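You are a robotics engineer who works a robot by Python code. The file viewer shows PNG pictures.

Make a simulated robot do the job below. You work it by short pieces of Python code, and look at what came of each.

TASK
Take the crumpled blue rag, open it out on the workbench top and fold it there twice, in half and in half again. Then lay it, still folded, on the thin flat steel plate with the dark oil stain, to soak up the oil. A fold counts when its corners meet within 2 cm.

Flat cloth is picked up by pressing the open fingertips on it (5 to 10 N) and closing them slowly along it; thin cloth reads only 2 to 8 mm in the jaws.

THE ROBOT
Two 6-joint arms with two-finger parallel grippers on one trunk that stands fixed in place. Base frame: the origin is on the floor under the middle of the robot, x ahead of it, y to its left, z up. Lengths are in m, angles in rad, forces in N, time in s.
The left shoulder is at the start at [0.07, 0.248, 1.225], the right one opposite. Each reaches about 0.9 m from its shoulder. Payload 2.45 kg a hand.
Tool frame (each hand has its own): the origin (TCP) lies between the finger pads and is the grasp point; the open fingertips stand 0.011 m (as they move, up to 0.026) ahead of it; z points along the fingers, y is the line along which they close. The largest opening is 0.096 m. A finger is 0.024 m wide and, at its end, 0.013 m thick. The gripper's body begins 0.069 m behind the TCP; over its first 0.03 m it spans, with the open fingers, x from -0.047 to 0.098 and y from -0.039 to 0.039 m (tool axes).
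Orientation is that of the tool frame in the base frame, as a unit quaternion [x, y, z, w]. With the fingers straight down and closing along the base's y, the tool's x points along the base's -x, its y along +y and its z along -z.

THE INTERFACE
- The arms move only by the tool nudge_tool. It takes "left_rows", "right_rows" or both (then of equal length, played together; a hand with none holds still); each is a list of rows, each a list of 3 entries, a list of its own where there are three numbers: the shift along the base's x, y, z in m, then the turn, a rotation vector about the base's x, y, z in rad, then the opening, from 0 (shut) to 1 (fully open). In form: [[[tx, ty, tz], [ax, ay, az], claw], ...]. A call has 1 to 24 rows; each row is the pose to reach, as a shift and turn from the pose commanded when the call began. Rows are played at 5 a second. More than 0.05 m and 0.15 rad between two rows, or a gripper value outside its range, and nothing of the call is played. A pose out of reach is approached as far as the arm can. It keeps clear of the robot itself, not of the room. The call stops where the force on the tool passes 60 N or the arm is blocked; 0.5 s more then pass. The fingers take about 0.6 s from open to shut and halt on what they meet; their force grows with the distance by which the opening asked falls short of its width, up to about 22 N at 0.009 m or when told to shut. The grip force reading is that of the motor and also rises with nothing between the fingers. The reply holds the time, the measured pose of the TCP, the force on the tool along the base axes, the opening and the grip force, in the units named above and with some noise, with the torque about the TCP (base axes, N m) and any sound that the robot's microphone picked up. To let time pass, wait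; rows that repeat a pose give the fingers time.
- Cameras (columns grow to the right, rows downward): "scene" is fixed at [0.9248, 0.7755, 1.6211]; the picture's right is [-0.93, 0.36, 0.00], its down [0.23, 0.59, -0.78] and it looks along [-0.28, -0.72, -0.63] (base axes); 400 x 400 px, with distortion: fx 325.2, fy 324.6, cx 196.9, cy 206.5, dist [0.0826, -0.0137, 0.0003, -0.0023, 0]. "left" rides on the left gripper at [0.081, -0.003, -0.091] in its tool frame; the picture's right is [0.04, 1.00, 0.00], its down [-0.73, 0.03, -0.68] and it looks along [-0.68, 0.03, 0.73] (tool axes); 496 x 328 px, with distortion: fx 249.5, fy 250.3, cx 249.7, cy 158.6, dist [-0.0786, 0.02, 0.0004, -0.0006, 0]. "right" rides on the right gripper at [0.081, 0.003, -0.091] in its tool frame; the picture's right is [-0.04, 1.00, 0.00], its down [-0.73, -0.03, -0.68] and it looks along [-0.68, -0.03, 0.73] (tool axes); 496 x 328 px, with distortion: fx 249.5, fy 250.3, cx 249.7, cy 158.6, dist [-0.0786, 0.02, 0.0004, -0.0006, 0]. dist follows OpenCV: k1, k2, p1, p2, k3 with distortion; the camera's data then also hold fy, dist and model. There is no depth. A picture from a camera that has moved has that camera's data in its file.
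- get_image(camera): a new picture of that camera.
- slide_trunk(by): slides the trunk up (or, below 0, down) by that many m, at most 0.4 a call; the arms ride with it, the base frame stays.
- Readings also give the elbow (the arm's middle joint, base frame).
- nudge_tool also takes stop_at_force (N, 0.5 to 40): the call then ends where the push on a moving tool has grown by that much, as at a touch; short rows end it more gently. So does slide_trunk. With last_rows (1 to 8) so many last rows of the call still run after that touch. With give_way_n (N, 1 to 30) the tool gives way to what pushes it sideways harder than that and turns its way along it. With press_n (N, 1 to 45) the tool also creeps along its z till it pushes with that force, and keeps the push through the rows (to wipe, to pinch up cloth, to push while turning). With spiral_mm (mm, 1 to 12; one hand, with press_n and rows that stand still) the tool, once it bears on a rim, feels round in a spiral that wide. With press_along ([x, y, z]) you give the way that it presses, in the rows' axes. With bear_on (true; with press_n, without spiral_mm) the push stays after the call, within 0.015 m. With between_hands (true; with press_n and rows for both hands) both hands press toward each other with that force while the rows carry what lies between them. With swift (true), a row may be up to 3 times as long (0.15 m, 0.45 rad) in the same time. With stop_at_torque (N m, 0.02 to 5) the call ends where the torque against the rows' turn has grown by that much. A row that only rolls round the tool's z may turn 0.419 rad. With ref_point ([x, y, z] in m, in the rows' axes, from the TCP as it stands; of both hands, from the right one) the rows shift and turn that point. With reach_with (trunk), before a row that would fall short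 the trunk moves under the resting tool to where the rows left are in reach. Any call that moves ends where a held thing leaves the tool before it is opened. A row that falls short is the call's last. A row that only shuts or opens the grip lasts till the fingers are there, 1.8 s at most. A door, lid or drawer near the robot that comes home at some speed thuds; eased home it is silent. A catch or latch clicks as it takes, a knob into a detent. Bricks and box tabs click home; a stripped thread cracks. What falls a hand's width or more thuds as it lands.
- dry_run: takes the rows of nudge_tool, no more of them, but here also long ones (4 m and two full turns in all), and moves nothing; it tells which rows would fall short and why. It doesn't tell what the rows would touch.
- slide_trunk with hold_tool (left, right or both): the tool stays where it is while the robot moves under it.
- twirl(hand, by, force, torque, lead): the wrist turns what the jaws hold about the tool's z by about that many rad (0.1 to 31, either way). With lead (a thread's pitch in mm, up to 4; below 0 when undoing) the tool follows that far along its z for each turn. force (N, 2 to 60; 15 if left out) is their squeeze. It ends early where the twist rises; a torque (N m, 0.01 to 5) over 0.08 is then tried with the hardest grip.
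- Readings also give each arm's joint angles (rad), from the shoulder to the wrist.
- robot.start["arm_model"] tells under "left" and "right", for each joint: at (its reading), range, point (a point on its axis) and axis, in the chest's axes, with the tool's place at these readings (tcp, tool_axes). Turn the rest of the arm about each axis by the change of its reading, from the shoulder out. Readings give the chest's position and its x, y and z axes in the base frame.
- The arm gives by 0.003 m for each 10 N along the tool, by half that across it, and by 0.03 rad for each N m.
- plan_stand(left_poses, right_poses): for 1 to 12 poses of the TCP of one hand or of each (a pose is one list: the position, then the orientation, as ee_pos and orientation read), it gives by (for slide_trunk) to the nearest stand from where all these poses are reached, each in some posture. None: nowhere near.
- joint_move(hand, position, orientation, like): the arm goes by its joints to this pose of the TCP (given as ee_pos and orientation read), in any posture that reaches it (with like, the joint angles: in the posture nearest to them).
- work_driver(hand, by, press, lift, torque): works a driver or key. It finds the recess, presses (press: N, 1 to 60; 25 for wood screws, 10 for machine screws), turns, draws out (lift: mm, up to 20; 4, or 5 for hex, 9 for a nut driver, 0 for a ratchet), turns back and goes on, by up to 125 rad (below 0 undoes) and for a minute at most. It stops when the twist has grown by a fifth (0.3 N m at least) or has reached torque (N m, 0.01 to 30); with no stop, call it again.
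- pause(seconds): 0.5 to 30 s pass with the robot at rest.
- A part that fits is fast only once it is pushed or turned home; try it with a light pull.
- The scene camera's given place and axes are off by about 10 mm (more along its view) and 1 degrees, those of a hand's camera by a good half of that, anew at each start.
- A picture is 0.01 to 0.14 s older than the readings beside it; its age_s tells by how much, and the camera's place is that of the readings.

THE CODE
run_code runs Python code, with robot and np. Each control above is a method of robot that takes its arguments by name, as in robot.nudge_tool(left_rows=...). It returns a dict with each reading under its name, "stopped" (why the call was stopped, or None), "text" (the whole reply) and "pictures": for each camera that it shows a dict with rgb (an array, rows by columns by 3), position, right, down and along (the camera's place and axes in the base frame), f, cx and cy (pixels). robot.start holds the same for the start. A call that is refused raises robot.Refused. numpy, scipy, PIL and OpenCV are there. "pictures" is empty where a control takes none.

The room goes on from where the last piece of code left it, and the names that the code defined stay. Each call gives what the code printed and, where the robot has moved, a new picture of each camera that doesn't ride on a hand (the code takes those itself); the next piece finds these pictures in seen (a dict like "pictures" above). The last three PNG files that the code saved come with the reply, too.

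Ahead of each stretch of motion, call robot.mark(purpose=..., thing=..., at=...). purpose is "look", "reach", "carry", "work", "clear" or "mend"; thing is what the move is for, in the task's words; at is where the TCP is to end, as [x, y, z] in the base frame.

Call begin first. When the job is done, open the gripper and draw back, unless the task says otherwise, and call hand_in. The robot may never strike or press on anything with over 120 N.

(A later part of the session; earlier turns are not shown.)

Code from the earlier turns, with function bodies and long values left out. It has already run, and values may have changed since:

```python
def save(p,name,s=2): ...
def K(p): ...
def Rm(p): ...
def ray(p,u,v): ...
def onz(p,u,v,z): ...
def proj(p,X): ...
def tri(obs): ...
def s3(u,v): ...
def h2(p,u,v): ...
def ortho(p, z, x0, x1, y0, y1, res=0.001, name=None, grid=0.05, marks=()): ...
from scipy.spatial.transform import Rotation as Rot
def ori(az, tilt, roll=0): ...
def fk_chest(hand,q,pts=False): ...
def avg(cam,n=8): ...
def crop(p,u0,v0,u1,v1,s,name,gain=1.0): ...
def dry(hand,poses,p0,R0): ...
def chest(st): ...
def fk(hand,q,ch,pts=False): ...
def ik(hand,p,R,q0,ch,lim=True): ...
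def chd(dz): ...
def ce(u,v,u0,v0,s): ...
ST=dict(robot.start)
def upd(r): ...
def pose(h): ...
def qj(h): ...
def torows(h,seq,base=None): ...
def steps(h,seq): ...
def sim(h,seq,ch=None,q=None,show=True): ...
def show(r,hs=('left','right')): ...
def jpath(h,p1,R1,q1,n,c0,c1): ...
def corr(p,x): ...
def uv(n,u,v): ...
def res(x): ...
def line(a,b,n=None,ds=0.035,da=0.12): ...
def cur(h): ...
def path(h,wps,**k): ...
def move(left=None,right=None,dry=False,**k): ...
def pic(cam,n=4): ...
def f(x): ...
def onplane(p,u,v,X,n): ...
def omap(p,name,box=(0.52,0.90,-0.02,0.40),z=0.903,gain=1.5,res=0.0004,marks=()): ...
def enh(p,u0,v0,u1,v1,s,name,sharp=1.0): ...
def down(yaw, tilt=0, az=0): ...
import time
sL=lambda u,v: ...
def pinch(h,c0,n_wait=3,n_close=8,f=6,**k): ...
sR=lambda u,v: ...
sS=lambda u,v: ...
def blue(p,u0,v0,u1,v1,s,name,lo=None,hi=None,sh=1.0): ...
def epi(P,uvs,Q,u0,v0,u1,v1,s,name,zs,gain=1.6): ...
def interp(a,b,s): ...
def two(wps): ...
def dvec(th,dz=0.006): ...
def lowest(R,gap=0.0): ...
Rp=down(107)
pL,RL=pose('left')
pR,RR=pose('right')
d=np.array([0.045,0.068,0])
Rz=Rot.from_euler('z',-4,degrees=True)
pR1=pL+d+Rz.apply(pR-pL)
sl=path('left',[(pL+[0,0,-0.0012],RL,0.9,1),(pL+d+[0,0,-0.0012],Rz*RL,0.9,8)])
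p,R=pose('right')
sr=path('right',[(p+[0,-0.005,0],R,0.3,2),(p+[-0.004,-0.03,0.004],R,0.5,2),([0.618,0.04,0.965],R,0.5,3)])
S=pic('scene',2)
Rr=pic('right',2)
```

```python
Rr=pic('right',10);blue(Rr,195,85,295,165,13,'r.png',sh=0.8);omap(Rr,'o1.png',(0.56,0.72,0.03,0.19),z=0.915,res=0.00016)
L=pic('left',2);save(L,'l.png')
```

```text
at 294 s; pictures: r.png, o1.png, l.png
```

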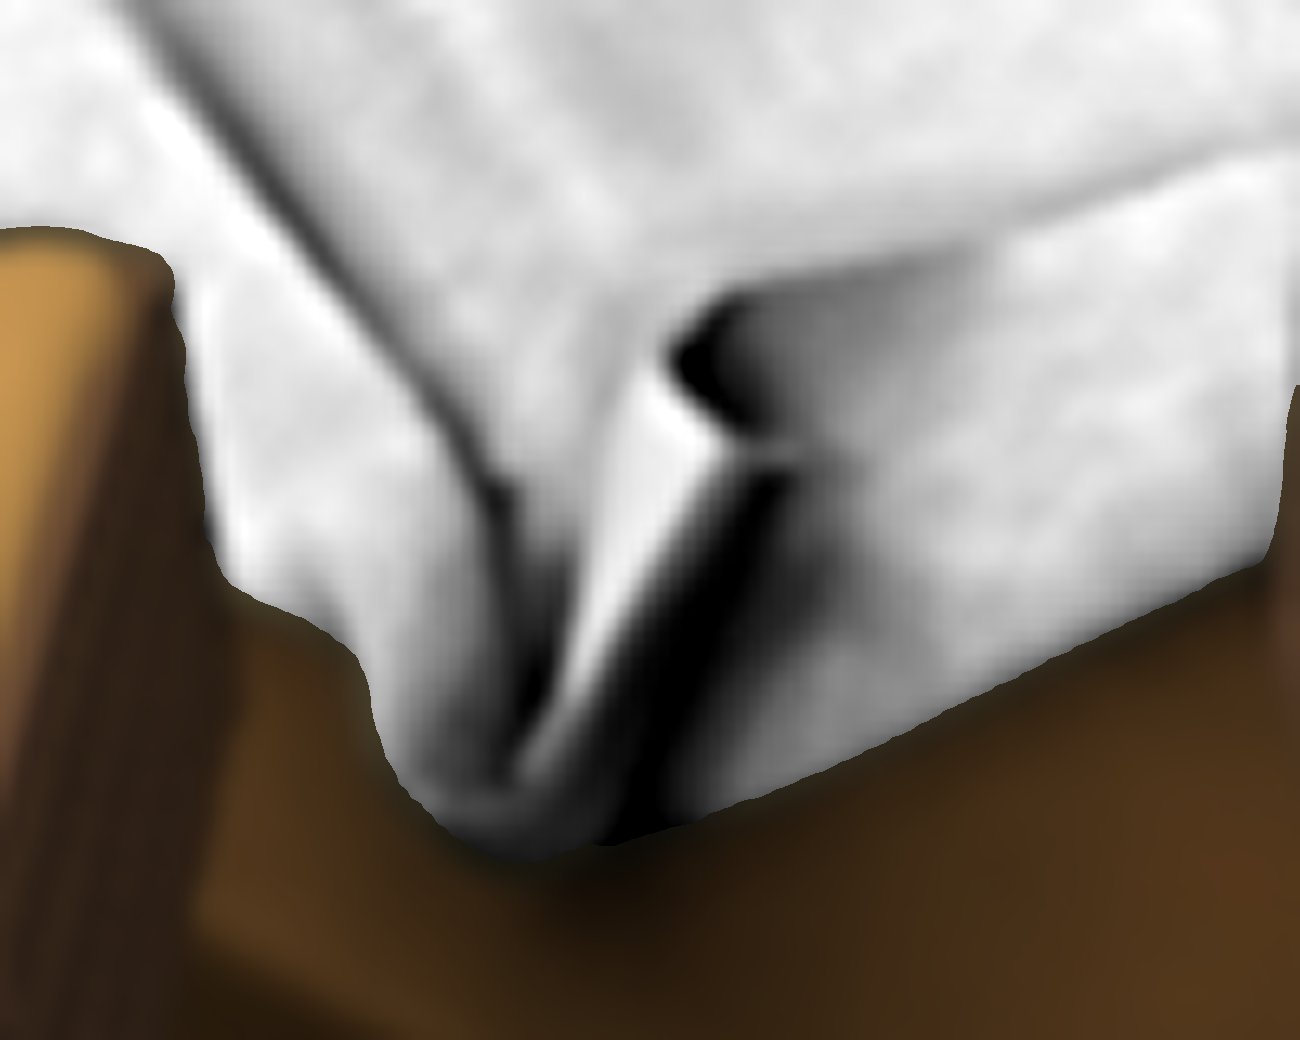

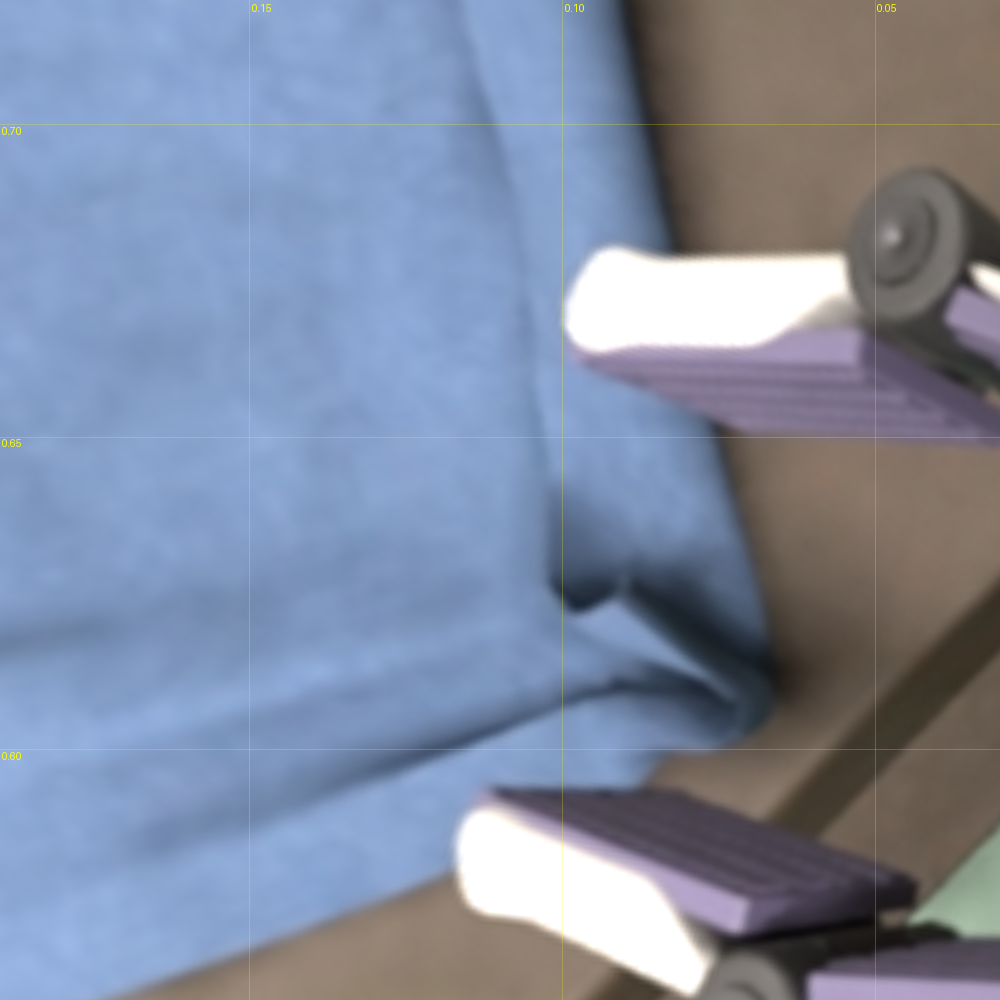

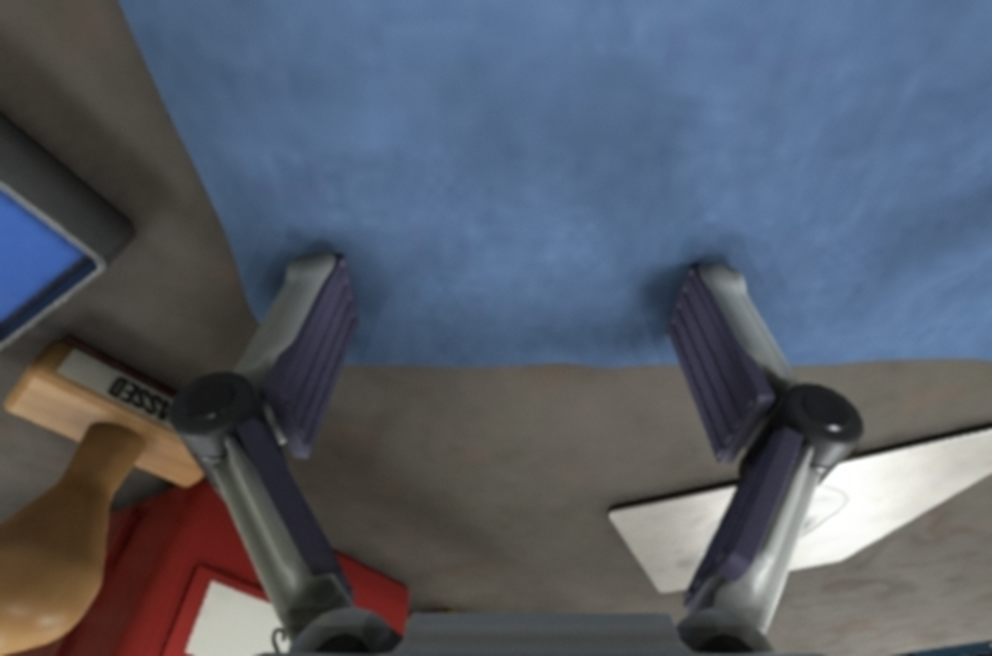

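```python
R1=Rr
robot.mark(purpose='reach',thing='tip of the curled corner of the blue rag',at=[0.615,0.07,0.935])
Rg=ori(72,68,180)
move(right=path('right',[([0.612,0.048,0.944],Rg,0.4,3)]))
Rr=pic('right',6);blue(Rr,205,80,305,160,13,'r.png',sh=0.8);save(Rr,'r2.png')
```

```text
stopped None t 294.8
right [0.6121, 0.0474, 0.943] F [-0.2, 0.2, 0.3] gap 0.0389 0.1 q [1.707, -0.253, 0.0, 1.424, 2.021, -1.082, 0.274]
chest [0.0063, 0.0006, 1.2937] []
at 295 s; pictures: scene, r.png, r2.png
```

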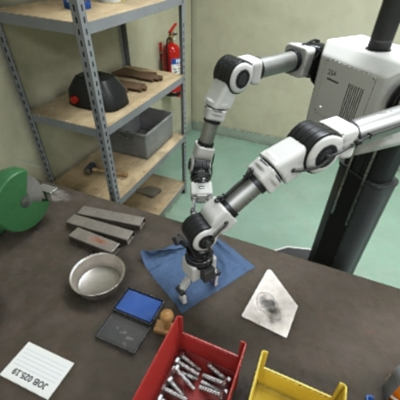

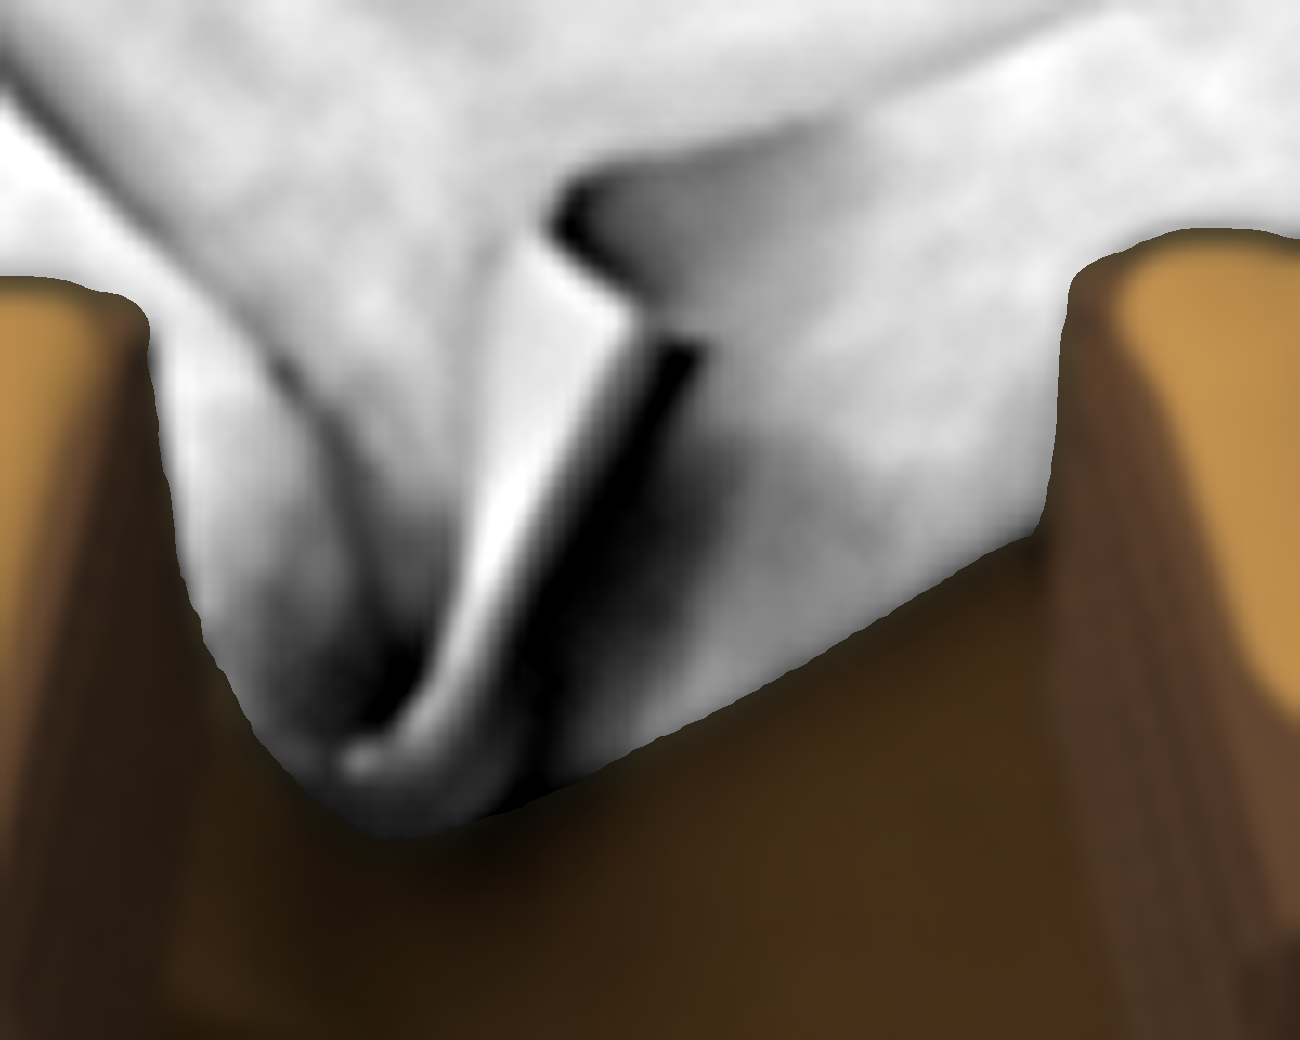

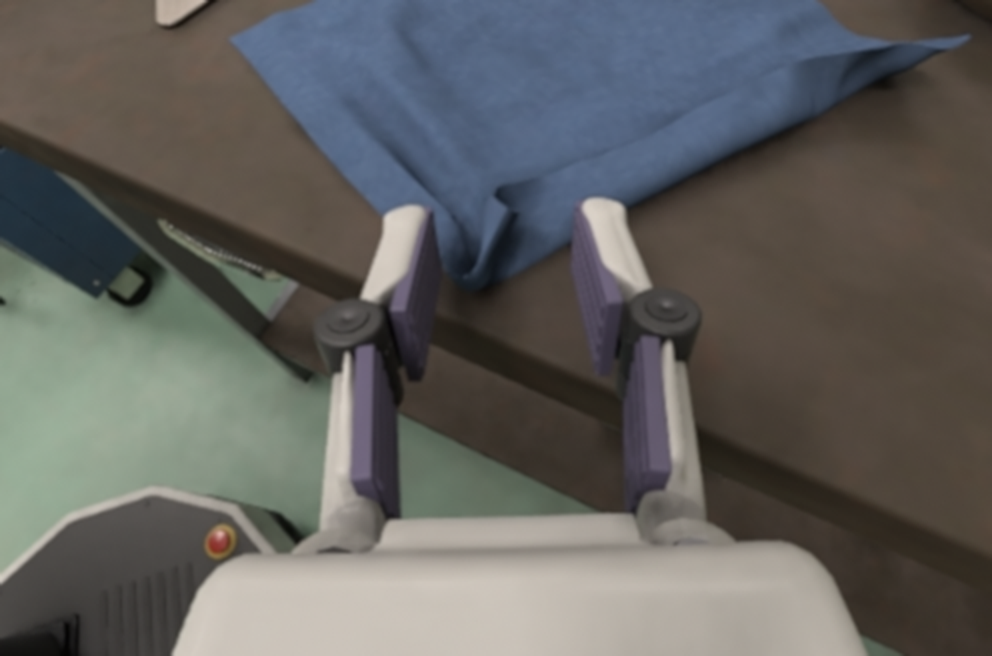

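```python
for n,a,b in [('tip',(795,460),(705,335)),('curl',(668,360),(545,220)),('curl2',(735,298),(590,178)),('base',(520,780),(400,750)),('end',(520,860),(405,838))]:
    print(n,*tri([(R1,*ce(*a,195,85,13)),(Rr,*ce(*b,205,80,13))]))
for n,a,b in [('c',ce(240,82,60,0,3),uv('R',231,40)),('T',ce(1262,154,60,0,3),uv('R',970,37))]: print(n,*tri([(R1,*a),(Rr,*b)]),onz(Rr,*b,0.903))
print(tri([(Rr,*uv('R',970,37)),(S,*proj(S,[0.826,0.078,0.903])[0])]))
```

```text
tip [0.6252 0.0755 0.935 ] [0.0007, 0.0007]
curl [0.6199 0.0811 0.9382] [0.0005, 0.0005]
curl2 [0.6261 0.095  0.9232] [0.0006, 0.0006]
base [0.6083 0.072  0.9143] [0.0009, 0.0009]
end [0.6073 0.0681 0.9128] [0.0007, 0.0007]
c [0.5352 0.253  0.8976] [0.0009, 0.0009] [0.5382 0.243  0.903 ]
T [0.8265 0.1036 0.9278] [0.0005, 0.0005] [0.873  0.1256 0.903 ]
(array([0.8288, 0.103 , 0.9275]), [0.0013, 0.0013])
at 295 s; pictures: none, as the robot has not moved
```

```python
pg=np.array([0.619,0.069,0.940])
move(right=path('right',[(pg,Rg,0.35,2),(pg,Rg,0,2),(pg,Rg,0,1)]))
Rr=pic('right',1);crop(Rr,150,30,360,230,4,'r0.png',1.5)
robot.mark(purpose='work',thing='smooth the turned edge of the blue rag open',at=[0.604,0.01,0.928])
sr=path('right',[([0.612,0.052,0.955],ori(68,70,168),0,3),([0.606,0.028,0.947],ori(64,73,152),0,3),([0.602,0.006,0.93],ori(60,76,135),0,4)])
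sim('right',sr[::3])
if ST['right_finger_force']>10 and move(right=sr,dry=True):
    r=move(right=sr,stop_at_force=2.5);show(r,('left',))
    S=pic('scene',2);omap(S,'o1.png',(0.48,0.90,-0.02,0.40));Rr=pic('right',2);save(Rr,'r.png')
```

```text
stopped None t 297.1
right [0.6188, 0.0703, 0.941] F [0.3, 0.3, -0.4] gap 0.0027 22.3 q [1.686, -0.291, 0.0, 1.363, 2.042, -1.058, 0.323]
chest [0.0063, 0.0005, 1.2937] []
[0.617 0.064 0.946] [ 1.7  -0.29  1.39  2.07 -1.07  0.23] 
[0.61  0.044 0.952] [ 1.72 -0.27  1.5   2.17 -1.14 -0.09] 
[0.605 0.022 0.943] [ 1.68 -0.23  1.54  2.23 -1.21 -0.43] 
[0.602 0.006 0.93 ] [ 1.64 -0.2   1.54  2.27 -1.27 -0.7 ] 
10 [(np.float64(0.0087), 0.0902)] every row is in reach
stopped None t 301.7
right [0.6033, 0.0057, 0.9285] F [1.1, 1.4, 0.7] gap 0.0025 23.4 q [1.639, -0.195, 0.0, 1.552, 2.271, -1.279, -0.714]
chest [0.0063, 0.0004, 1.2937] []
stopped None t 301.7
left [0.7203, 0.281, 0.9164] F [0.9, -1.5, 4.9] gap 0.0869 2.6 q [1.621, 0.051, 0.0, 0.674, -0.003, -0.946, 1.747]
chest [0.0063, 0.0004, 1.2937] []
at 304 s; pictures: scene, r0.png, o1.png, r.png
```

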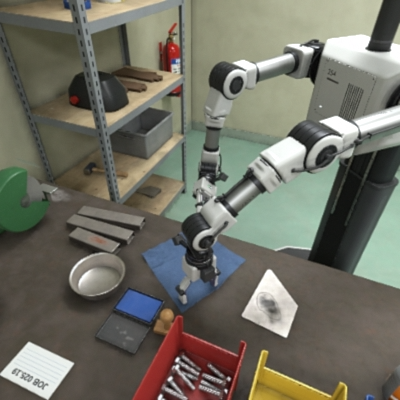

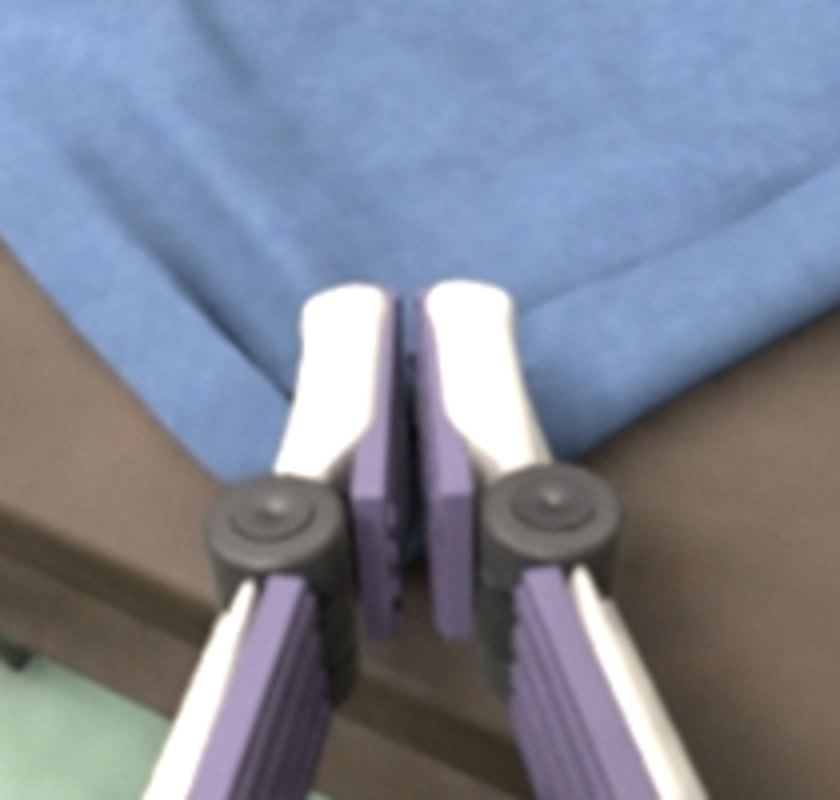

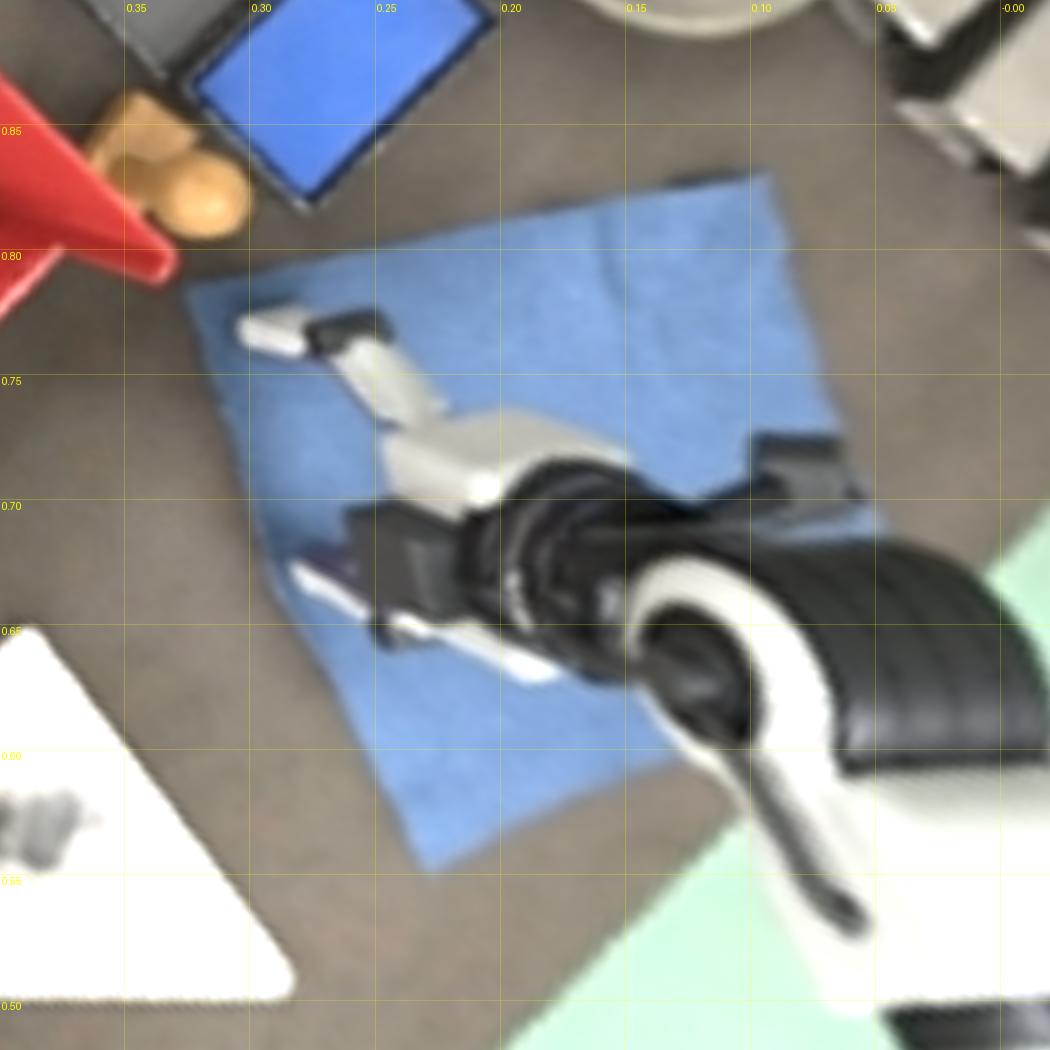

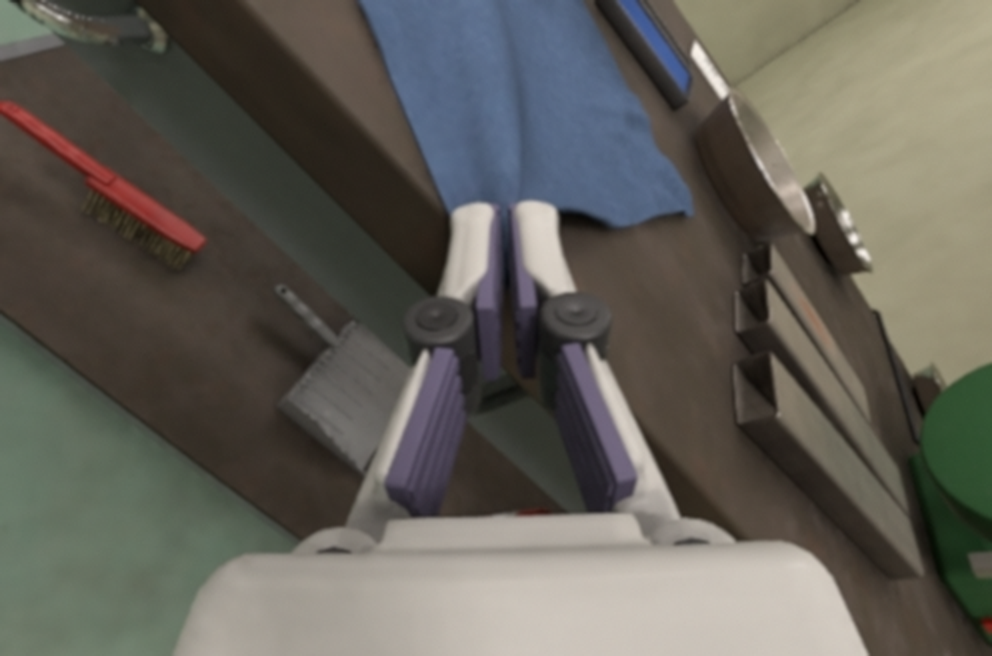

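```python
p,R=pose('right');z=R.as_matrix()[:,2];pl,Rl=pose('left')
p1=p+[0.003,0.010,-0.008]
sr=path('right',[(p1,R,0,2),(p1,R,0.35,2),(p1-0.045*z,R,0.45,4)])
sl=path('left',[(pl+[0,0,0.0],Rl,0.9,3),(pl+[-0.005,-0.002,0.03],Rl,0.85,2),([0.64,0.26,1.0],down(85),0.6,4),([0.555,0.24,1.0],down(62),0.45,5)])
sim('left',sl[-1:])
if move(left=sl,right=sr,dry=True):
    robot.mark(purpose='clear',thing='opened blue rag',at=[0.555,0.24,1.0])
    move(left=sl,right=sr);time.sleep(1)
    S=pic('scene',4);omap(S,'o1.png',(0.48,0.90,-0.04,0.38));Rr=pic('right',2);save(Rr,'r.png');L=pic('left',2);save(L,'l.png')
```

```text
[0.555 0.24  1.   ] [ 2.17 -0.02  1.75  0.03 -0.42  1.07] 
14 [(np.float64(0.0236), 0.0803), (np.float64(0.0113), 0.0)] every row is in reach
stopped None t 312.4
left [0.5563, 0.24, 0.9993] F [-0.9, 0.0, -0.6] gap 0.0431 0.0 q [2.175, -0.023, 0.0, 1.772, 0.04, -0.389, 1.063]
right [0.5842, -0.0227, 0.9317] F [-0.1, 0.3, -0.1] gap 0.0433 0.0 q [1.656, -0.134, 0.0, 1.642, 2.224, -1.33, -0.768]
chest [0.0067, 0.0004, 1.2936] []
at 312 s; pictures: scene, o1.png, r.png, l.png
```

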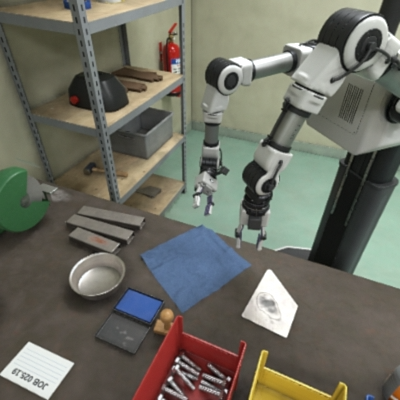

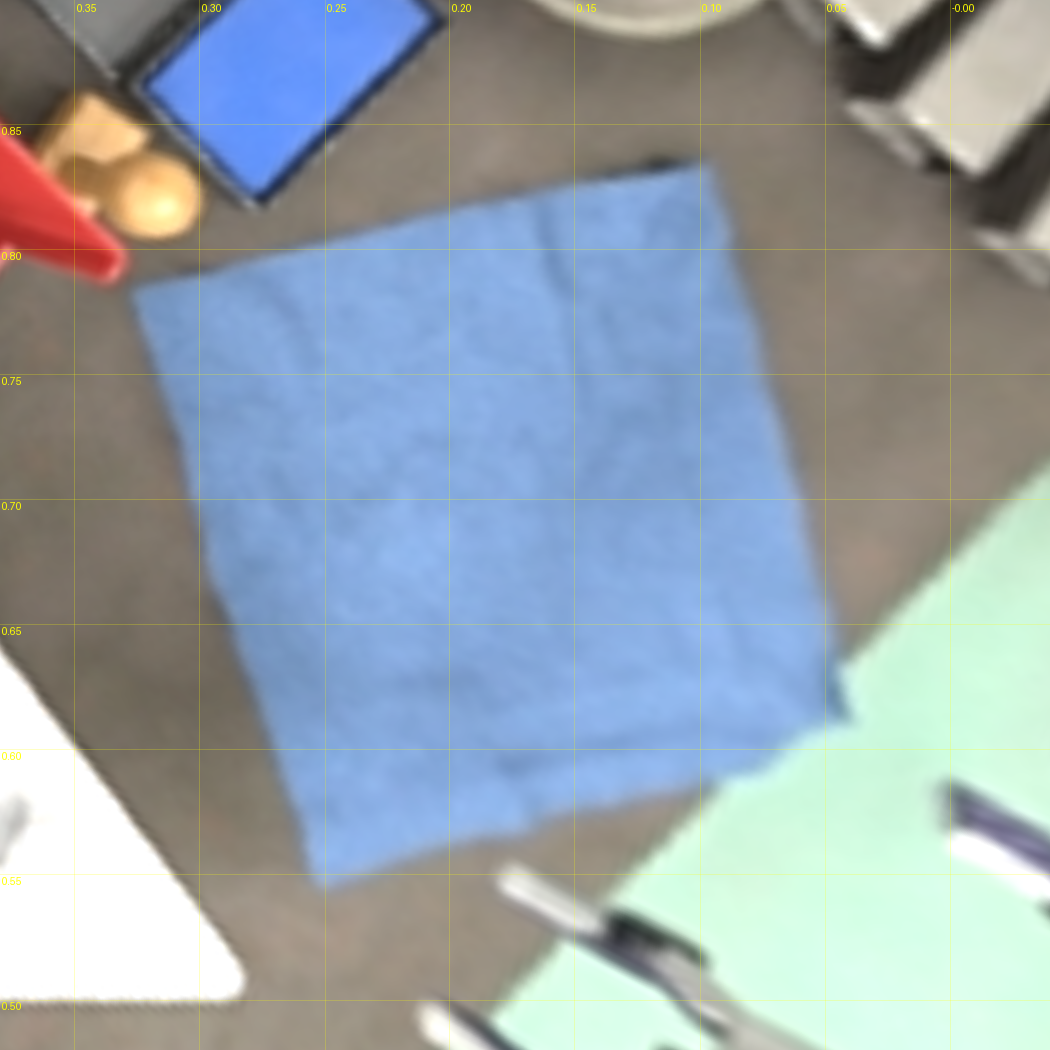

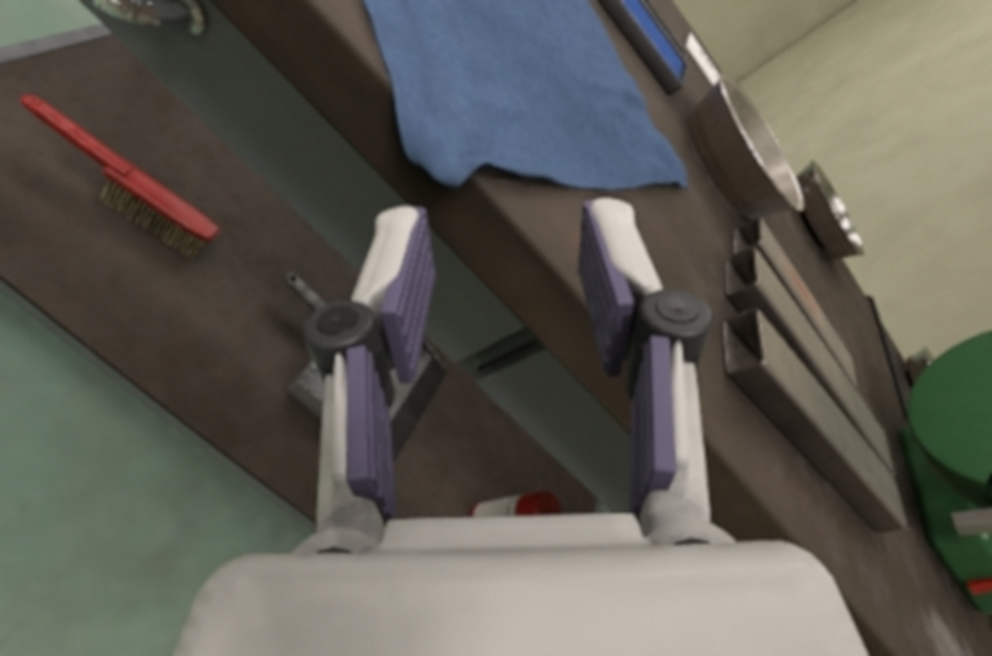

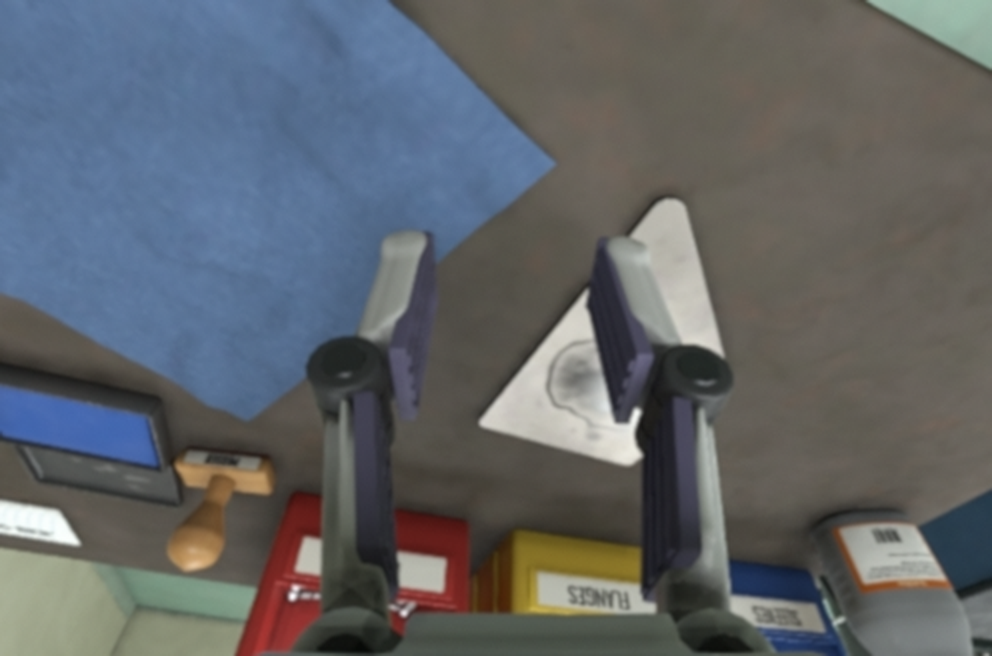

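```python
Rr=pic('right',6);S=pic('scene',10);L=pic('left',4)
blue(Rr,185,50,285,125,13,'r.png',sh=0.6);enh(S,135,218,260,320,10,'s.png',0.7)
print('c',onz(*h2(L,556,162),0.902),'D',onz(*h2(L,247,421),0.902),'T',onz(*h2(Rr,687,187),0.902))
epi(Rr,{k:uv('R',*v) for k,v in dict(a=(452,186),b=(410,158),c=(485,165)).items()},S,185,215,225,245,28,'o1.png',np.arange(0.87,0.925,0.01))
```

```text
c [0.5389 0.2511 0.902 ] D [0.7796 0.3261 0.902 ] T [0.8301 0.0936 0.902 ]
a [(0.635, 0.062, 0.87), (0.615, 0.044, 0.89), (0.596, 0.027, 0.91)]
b [(0.614, 0.071, 0.87), (0.597, 0.052, 0.89), (0.581, 0.033, 0.91)]
c [(0.661, 0.081, 0.87), (0.637, 0.061, 0.89), (0.614, 0.04, 0.91)]
at 312 s; pictures: r.png, s.png, o1.png
```

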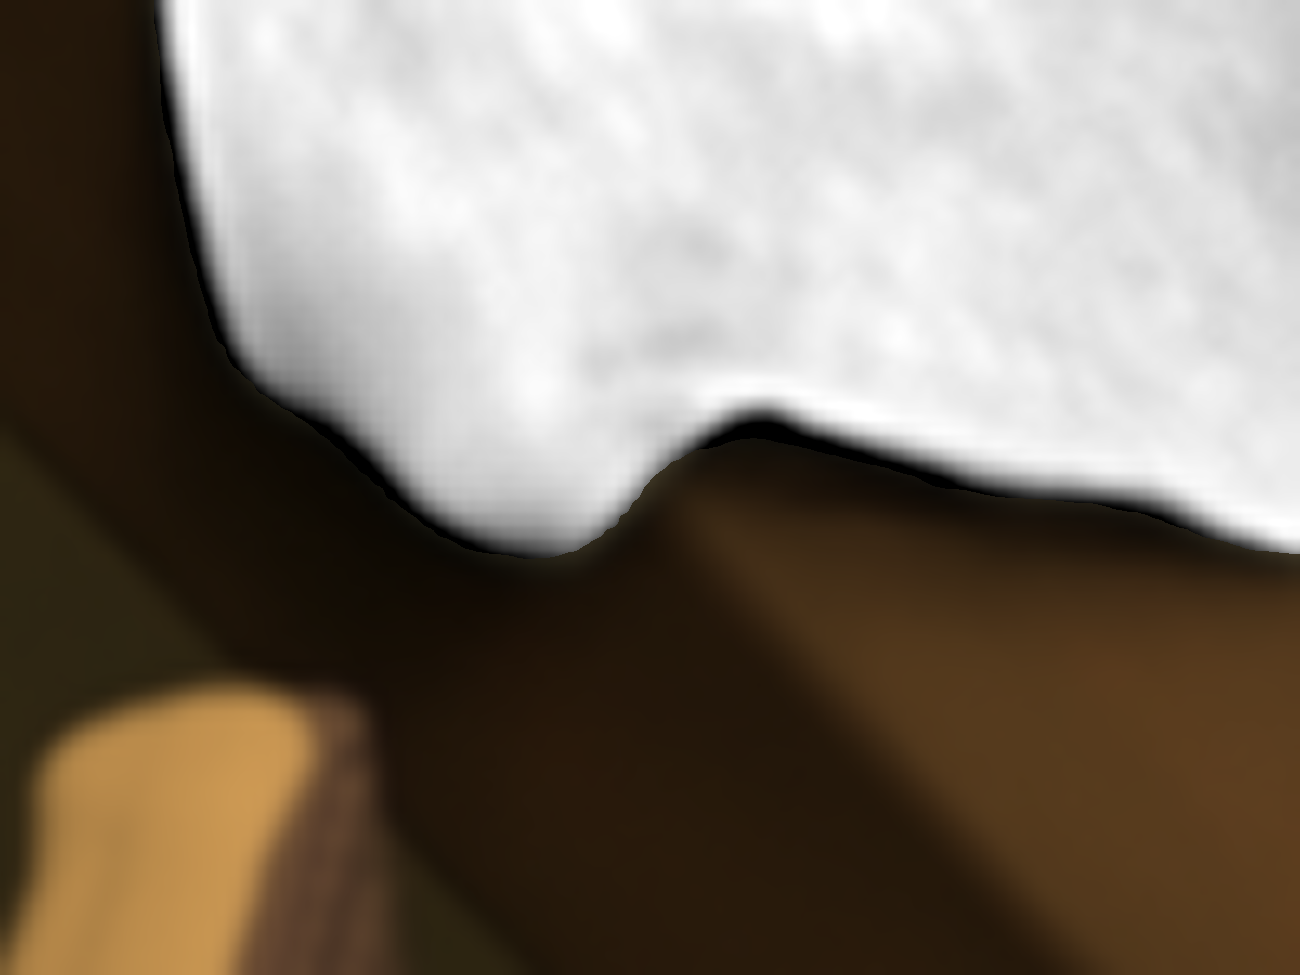

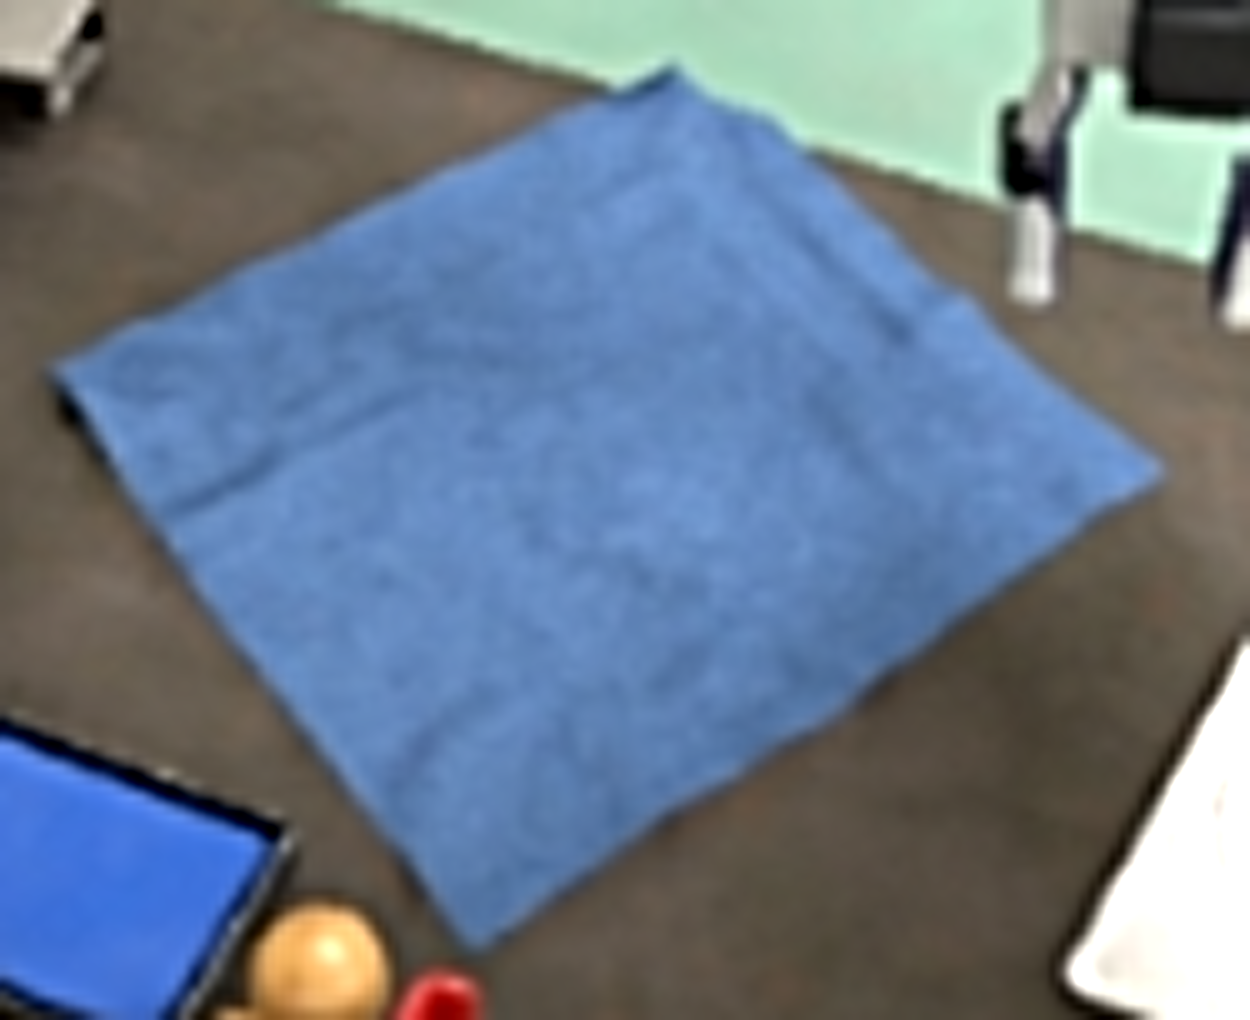

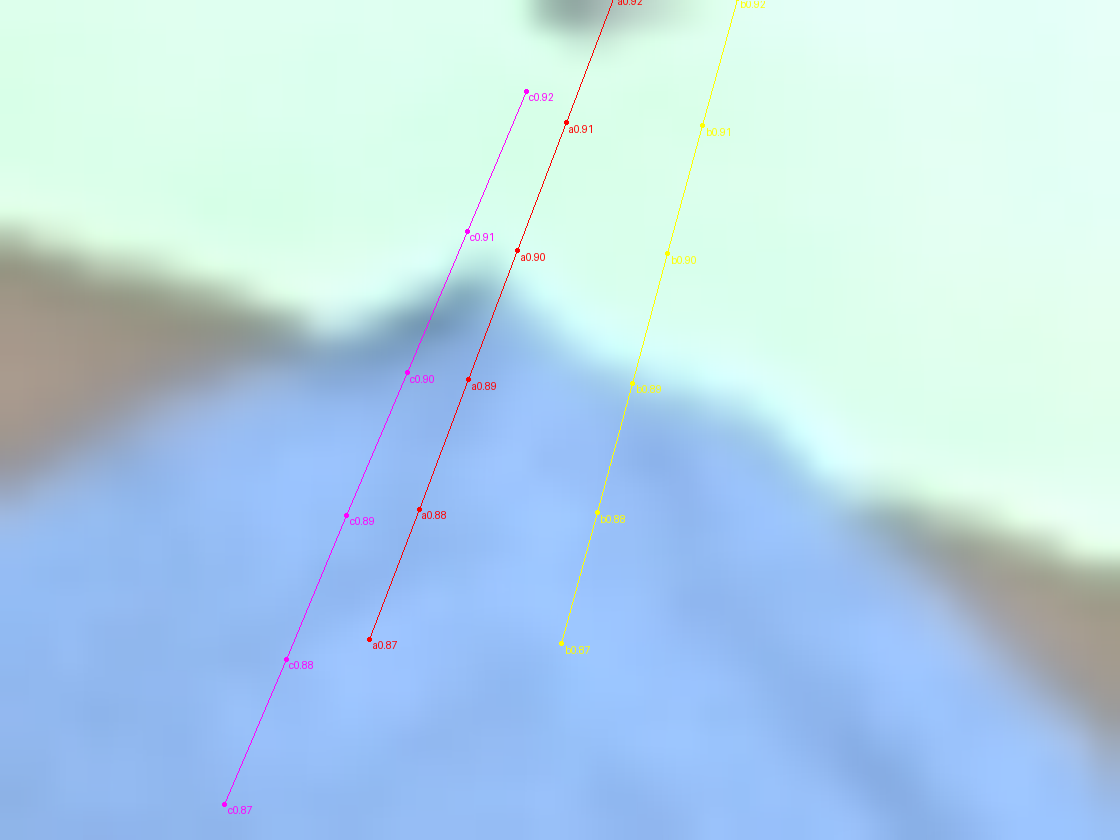

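```python
robot.mark(purpose='reach',thing='near corners of the blue rag',at=[0.539,0.251,0.93])
r=upd(robot.slide_trunk(by=-0.14,hold_tool='both'));show(r)
Rb=ori(52,88,90);zb=Rb.as_matrix()[:,2];print(Rb.as_matrix())
Bv=np.array([0.607,0.037,0.897])
sr=path('right',[(Bv-0.055*zb,Rb,0.45,7)])
Rc=down(60);dg=np.array([np.cos(np.radians(-30)),np.sin(np.radians(-30)),0]);c0=np.array([0.540,0.251,0.0])
sl=path('left',[(c0+0.013*dg+[0,0,0.945],Rc,0.33,7)])
sim('right',sr[-1:]);sim('left',sl[-1:])
if move(left=sl,right=sr,dry=True):
    move(left=sl,right=sr)
    Rr=pic('right',4);enh(Rr,130,20,370,200,5,'r.png',0.4);L=pic('left',2);save(L,'l.png')
```

```text
stopped None t 315.1
left [0.5541, 0.2393, 1.0005] F [0.6, -0.4, -0.3] gap 0.0431 0.0 q [2.473, -0.026, 0.0, 1.791, 0.037, -0.67, 1.07]
right [0.584, -0.0228, 0.9322] F [0.6, 0.0, 0.0] gap 0.0433 0.1 q [2.028, -0.173, 0.0, 1.927, 2.224, -1.33, -0.66]
chest [0.0034, 0.0006, 1.1545] []
[[-0.788   0.0215  0.6153]
 [ 0.6157  0.0275  0.7875]
 [-0.      0.9994 -0.0349]]
[ 0.573 -0.006  0.899] [ 1.83 -0.26  1.88  2.48 -1.62 -1.55] 
[0.551 0.244 0.945] [ 2.35 -0.01  1.78  0.01 -0.57  1.04] 
7 [(np.float64(0.008), 0.0052), (np.float64(0.0055), 0.115)] every row is in reach
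stopped None t 316.9
left [0.5519, 0.2448, 0.9452] F [0.5, -0.3, -0.6] gap 0.0318 0.1 q [2.361, -0.012, 0.0, 1.796, 0.019, -0.565, 1.045]
right [0.5735, -0.0049, 0.8986] F [-0.5, 1.0, 0.3] gap 0.0433 0.0 q [1.834, -0.264, 0.0, 1.897, 2.487, -1.632, -1.566]
chest [0.0036, 0.0009, 1.1545] []
at 317 s; pictures: scene, r.png, l.png
```

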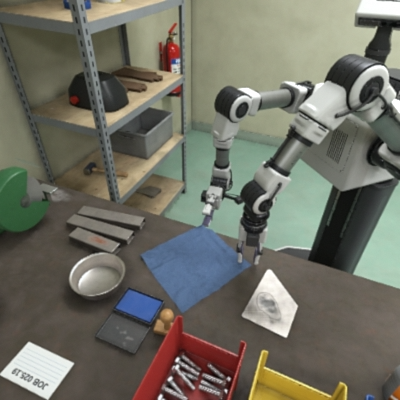

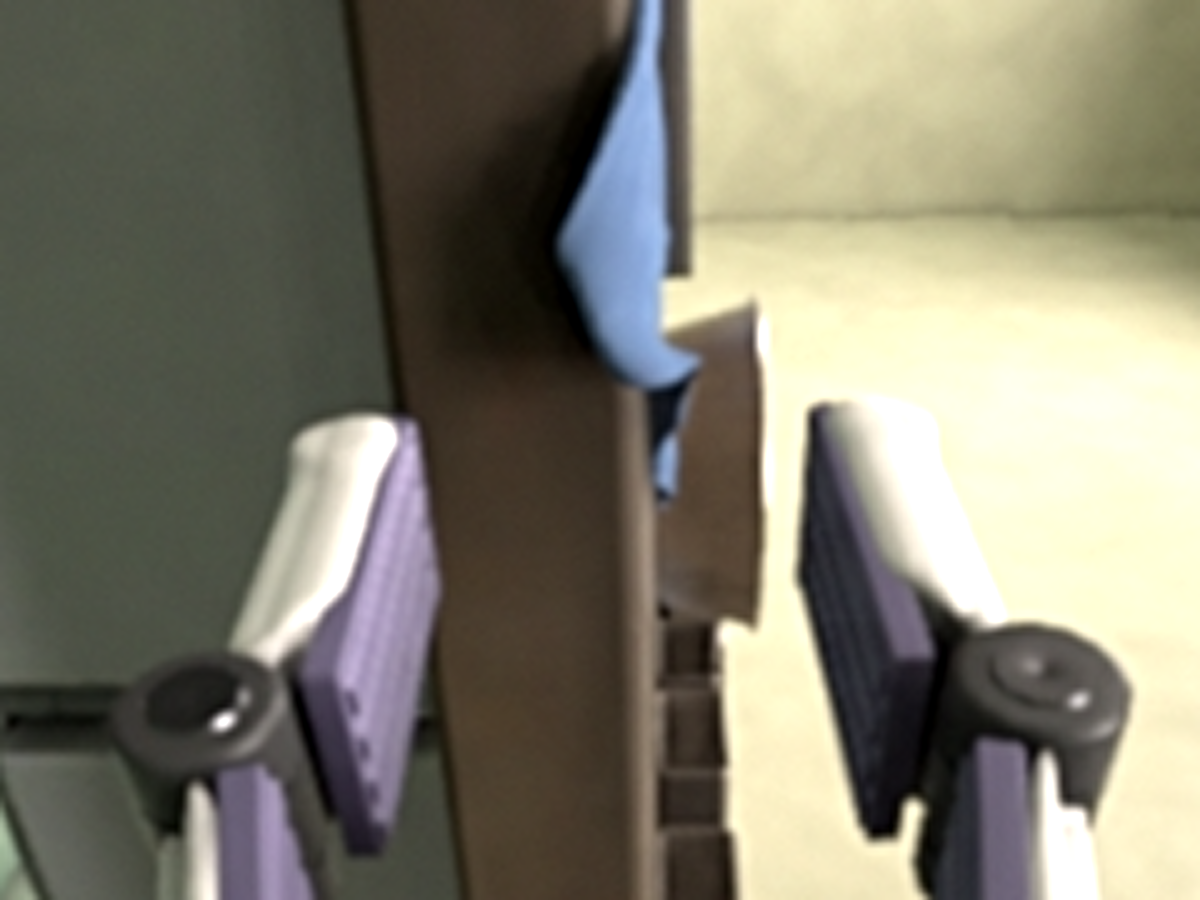

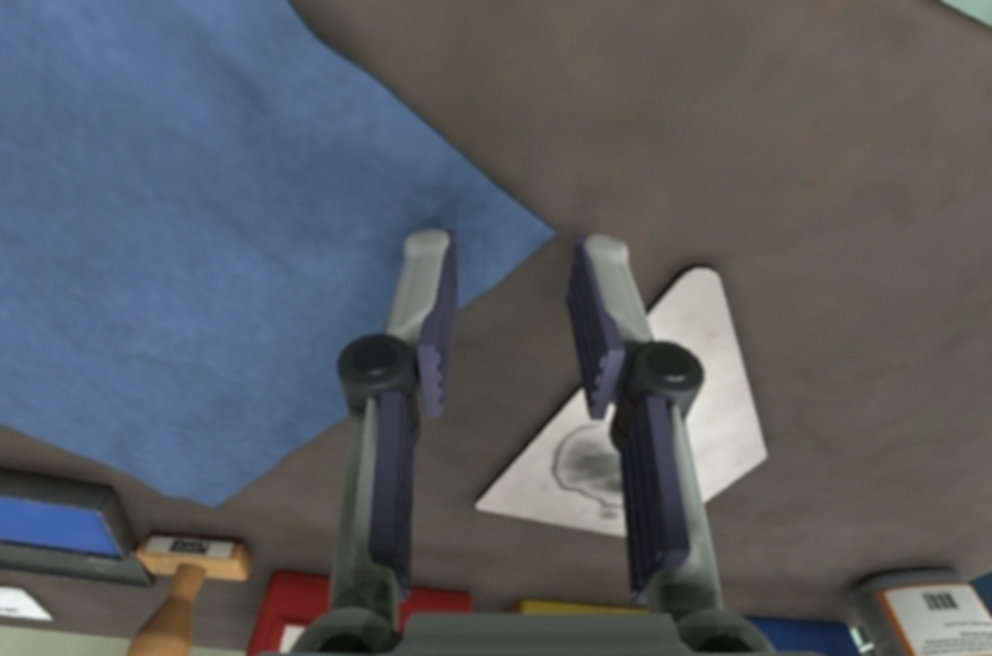

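```python
R2=Rr
for n,(u,v) in dict(tip=(558,245),rnd=(640,388),up=(702,358)).items():
    o,d=ray(R2,*ce(u,v,130,20,5));print(n,[tuple((o+d*t).round(3).tolist()) for t in (0.14,0.15,0.16,0.17,0.18,0.19)])
blue(R2,225,10,290,130,9,'r.png',sh=0.5)
print('edge',[onz(S,*ce(u,v,135,218,10),0.901).round(4) for u,v in [(450,40),(600,85),(830,155),(980,200)]])
```

```text
tip [(0.574, 0.037, 0.891), (0.583, 0.042, 0.89), (0.591, 0.047, 0.889), (0.6, 0.052, 0.888), (0.609, 0.056, 0.887), (0.617, 0.061, 0.887)]
rnd [(0.581, 0.024, 0.899), (0.59, 0.027, 0.899), (0.599, 0.031, 0.899), (0.609, 0.035, 0.899), (0.618, 0.039, 0.898), (0.627, 0.043, 0.898)]
up [(0.58, 0.026, 0.906), (0.589, 0.031, 0.906), (0.598, 0.035, 0.907), (0.607, 0.039, 0.907), (0.616, 0.043, 0.907), (0.625, 0.047, 0.907)]
edge [array([ 0.6755, -0.0007,  0.901 ]), array([0.6368, 0.0383, 0.901 ]), array([0.5798, 0.0962, 0.901 ]), array([0.544 , 0.1321, 0.901 ])]
at 317 s; pictures: r.png
```

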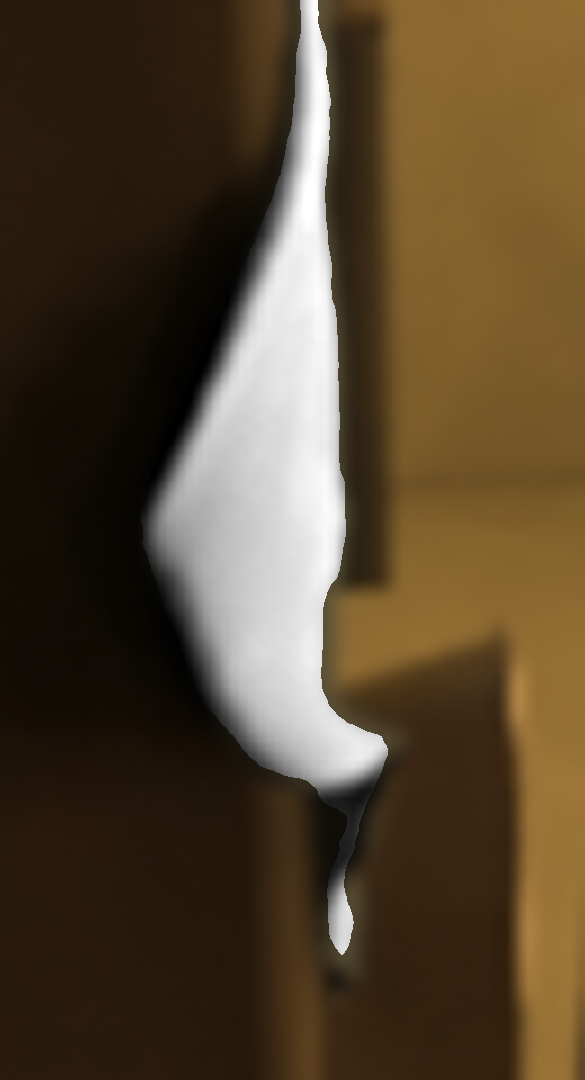

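```python
pg=np.array([0.5995,0.0315,0.899])
pl=c0+0.012*dg+[0,0,0.930]
sr=path('right',[(pg,Rb,0.42,4),(pg,Rb,0,3),(pg,Rb,0,1)]);sl=path('left',[(pl,Rc,0.33,4)])
sim('right',sr[-1:])
if move(left=sl,right=sr,dry=True):
    move(left=sl,right=sr)
    Rr=pic('right',1);enh(Rr,130,20,370,200,4,'r.png',0.4);L=pic('left',1);save(L,'l.png')
```

```text
[0.6   0.032 0.899] [ 1.83 -0.34  1.76  2.57 -1.54 -1.47] 
8 [(np.float64(0.0038), 0.0019), (np.float64(0.0112), 0.0006)] every row is in reach
stopped None t 324.3
left [0.5502, 0.2441, 0.9301] F [-0.9, -0.2, 0.2] gap 0.0318 0.1 q [2.334, -0.009, 0.0, 1.812, 0.021, -0.515, 1.031]
right [0.5979, 0.0311, 0.8993] F [-3.6, -5.2, 0.8] gap 0.0058 2.9 q [1.834, -0.349, 0.0, 1.791, 2.578, -1.557, -1.478]
chest [0.0031, 0.0001, 1.1545] []
at 324 s; pictures: scene, r.png, l.png
```

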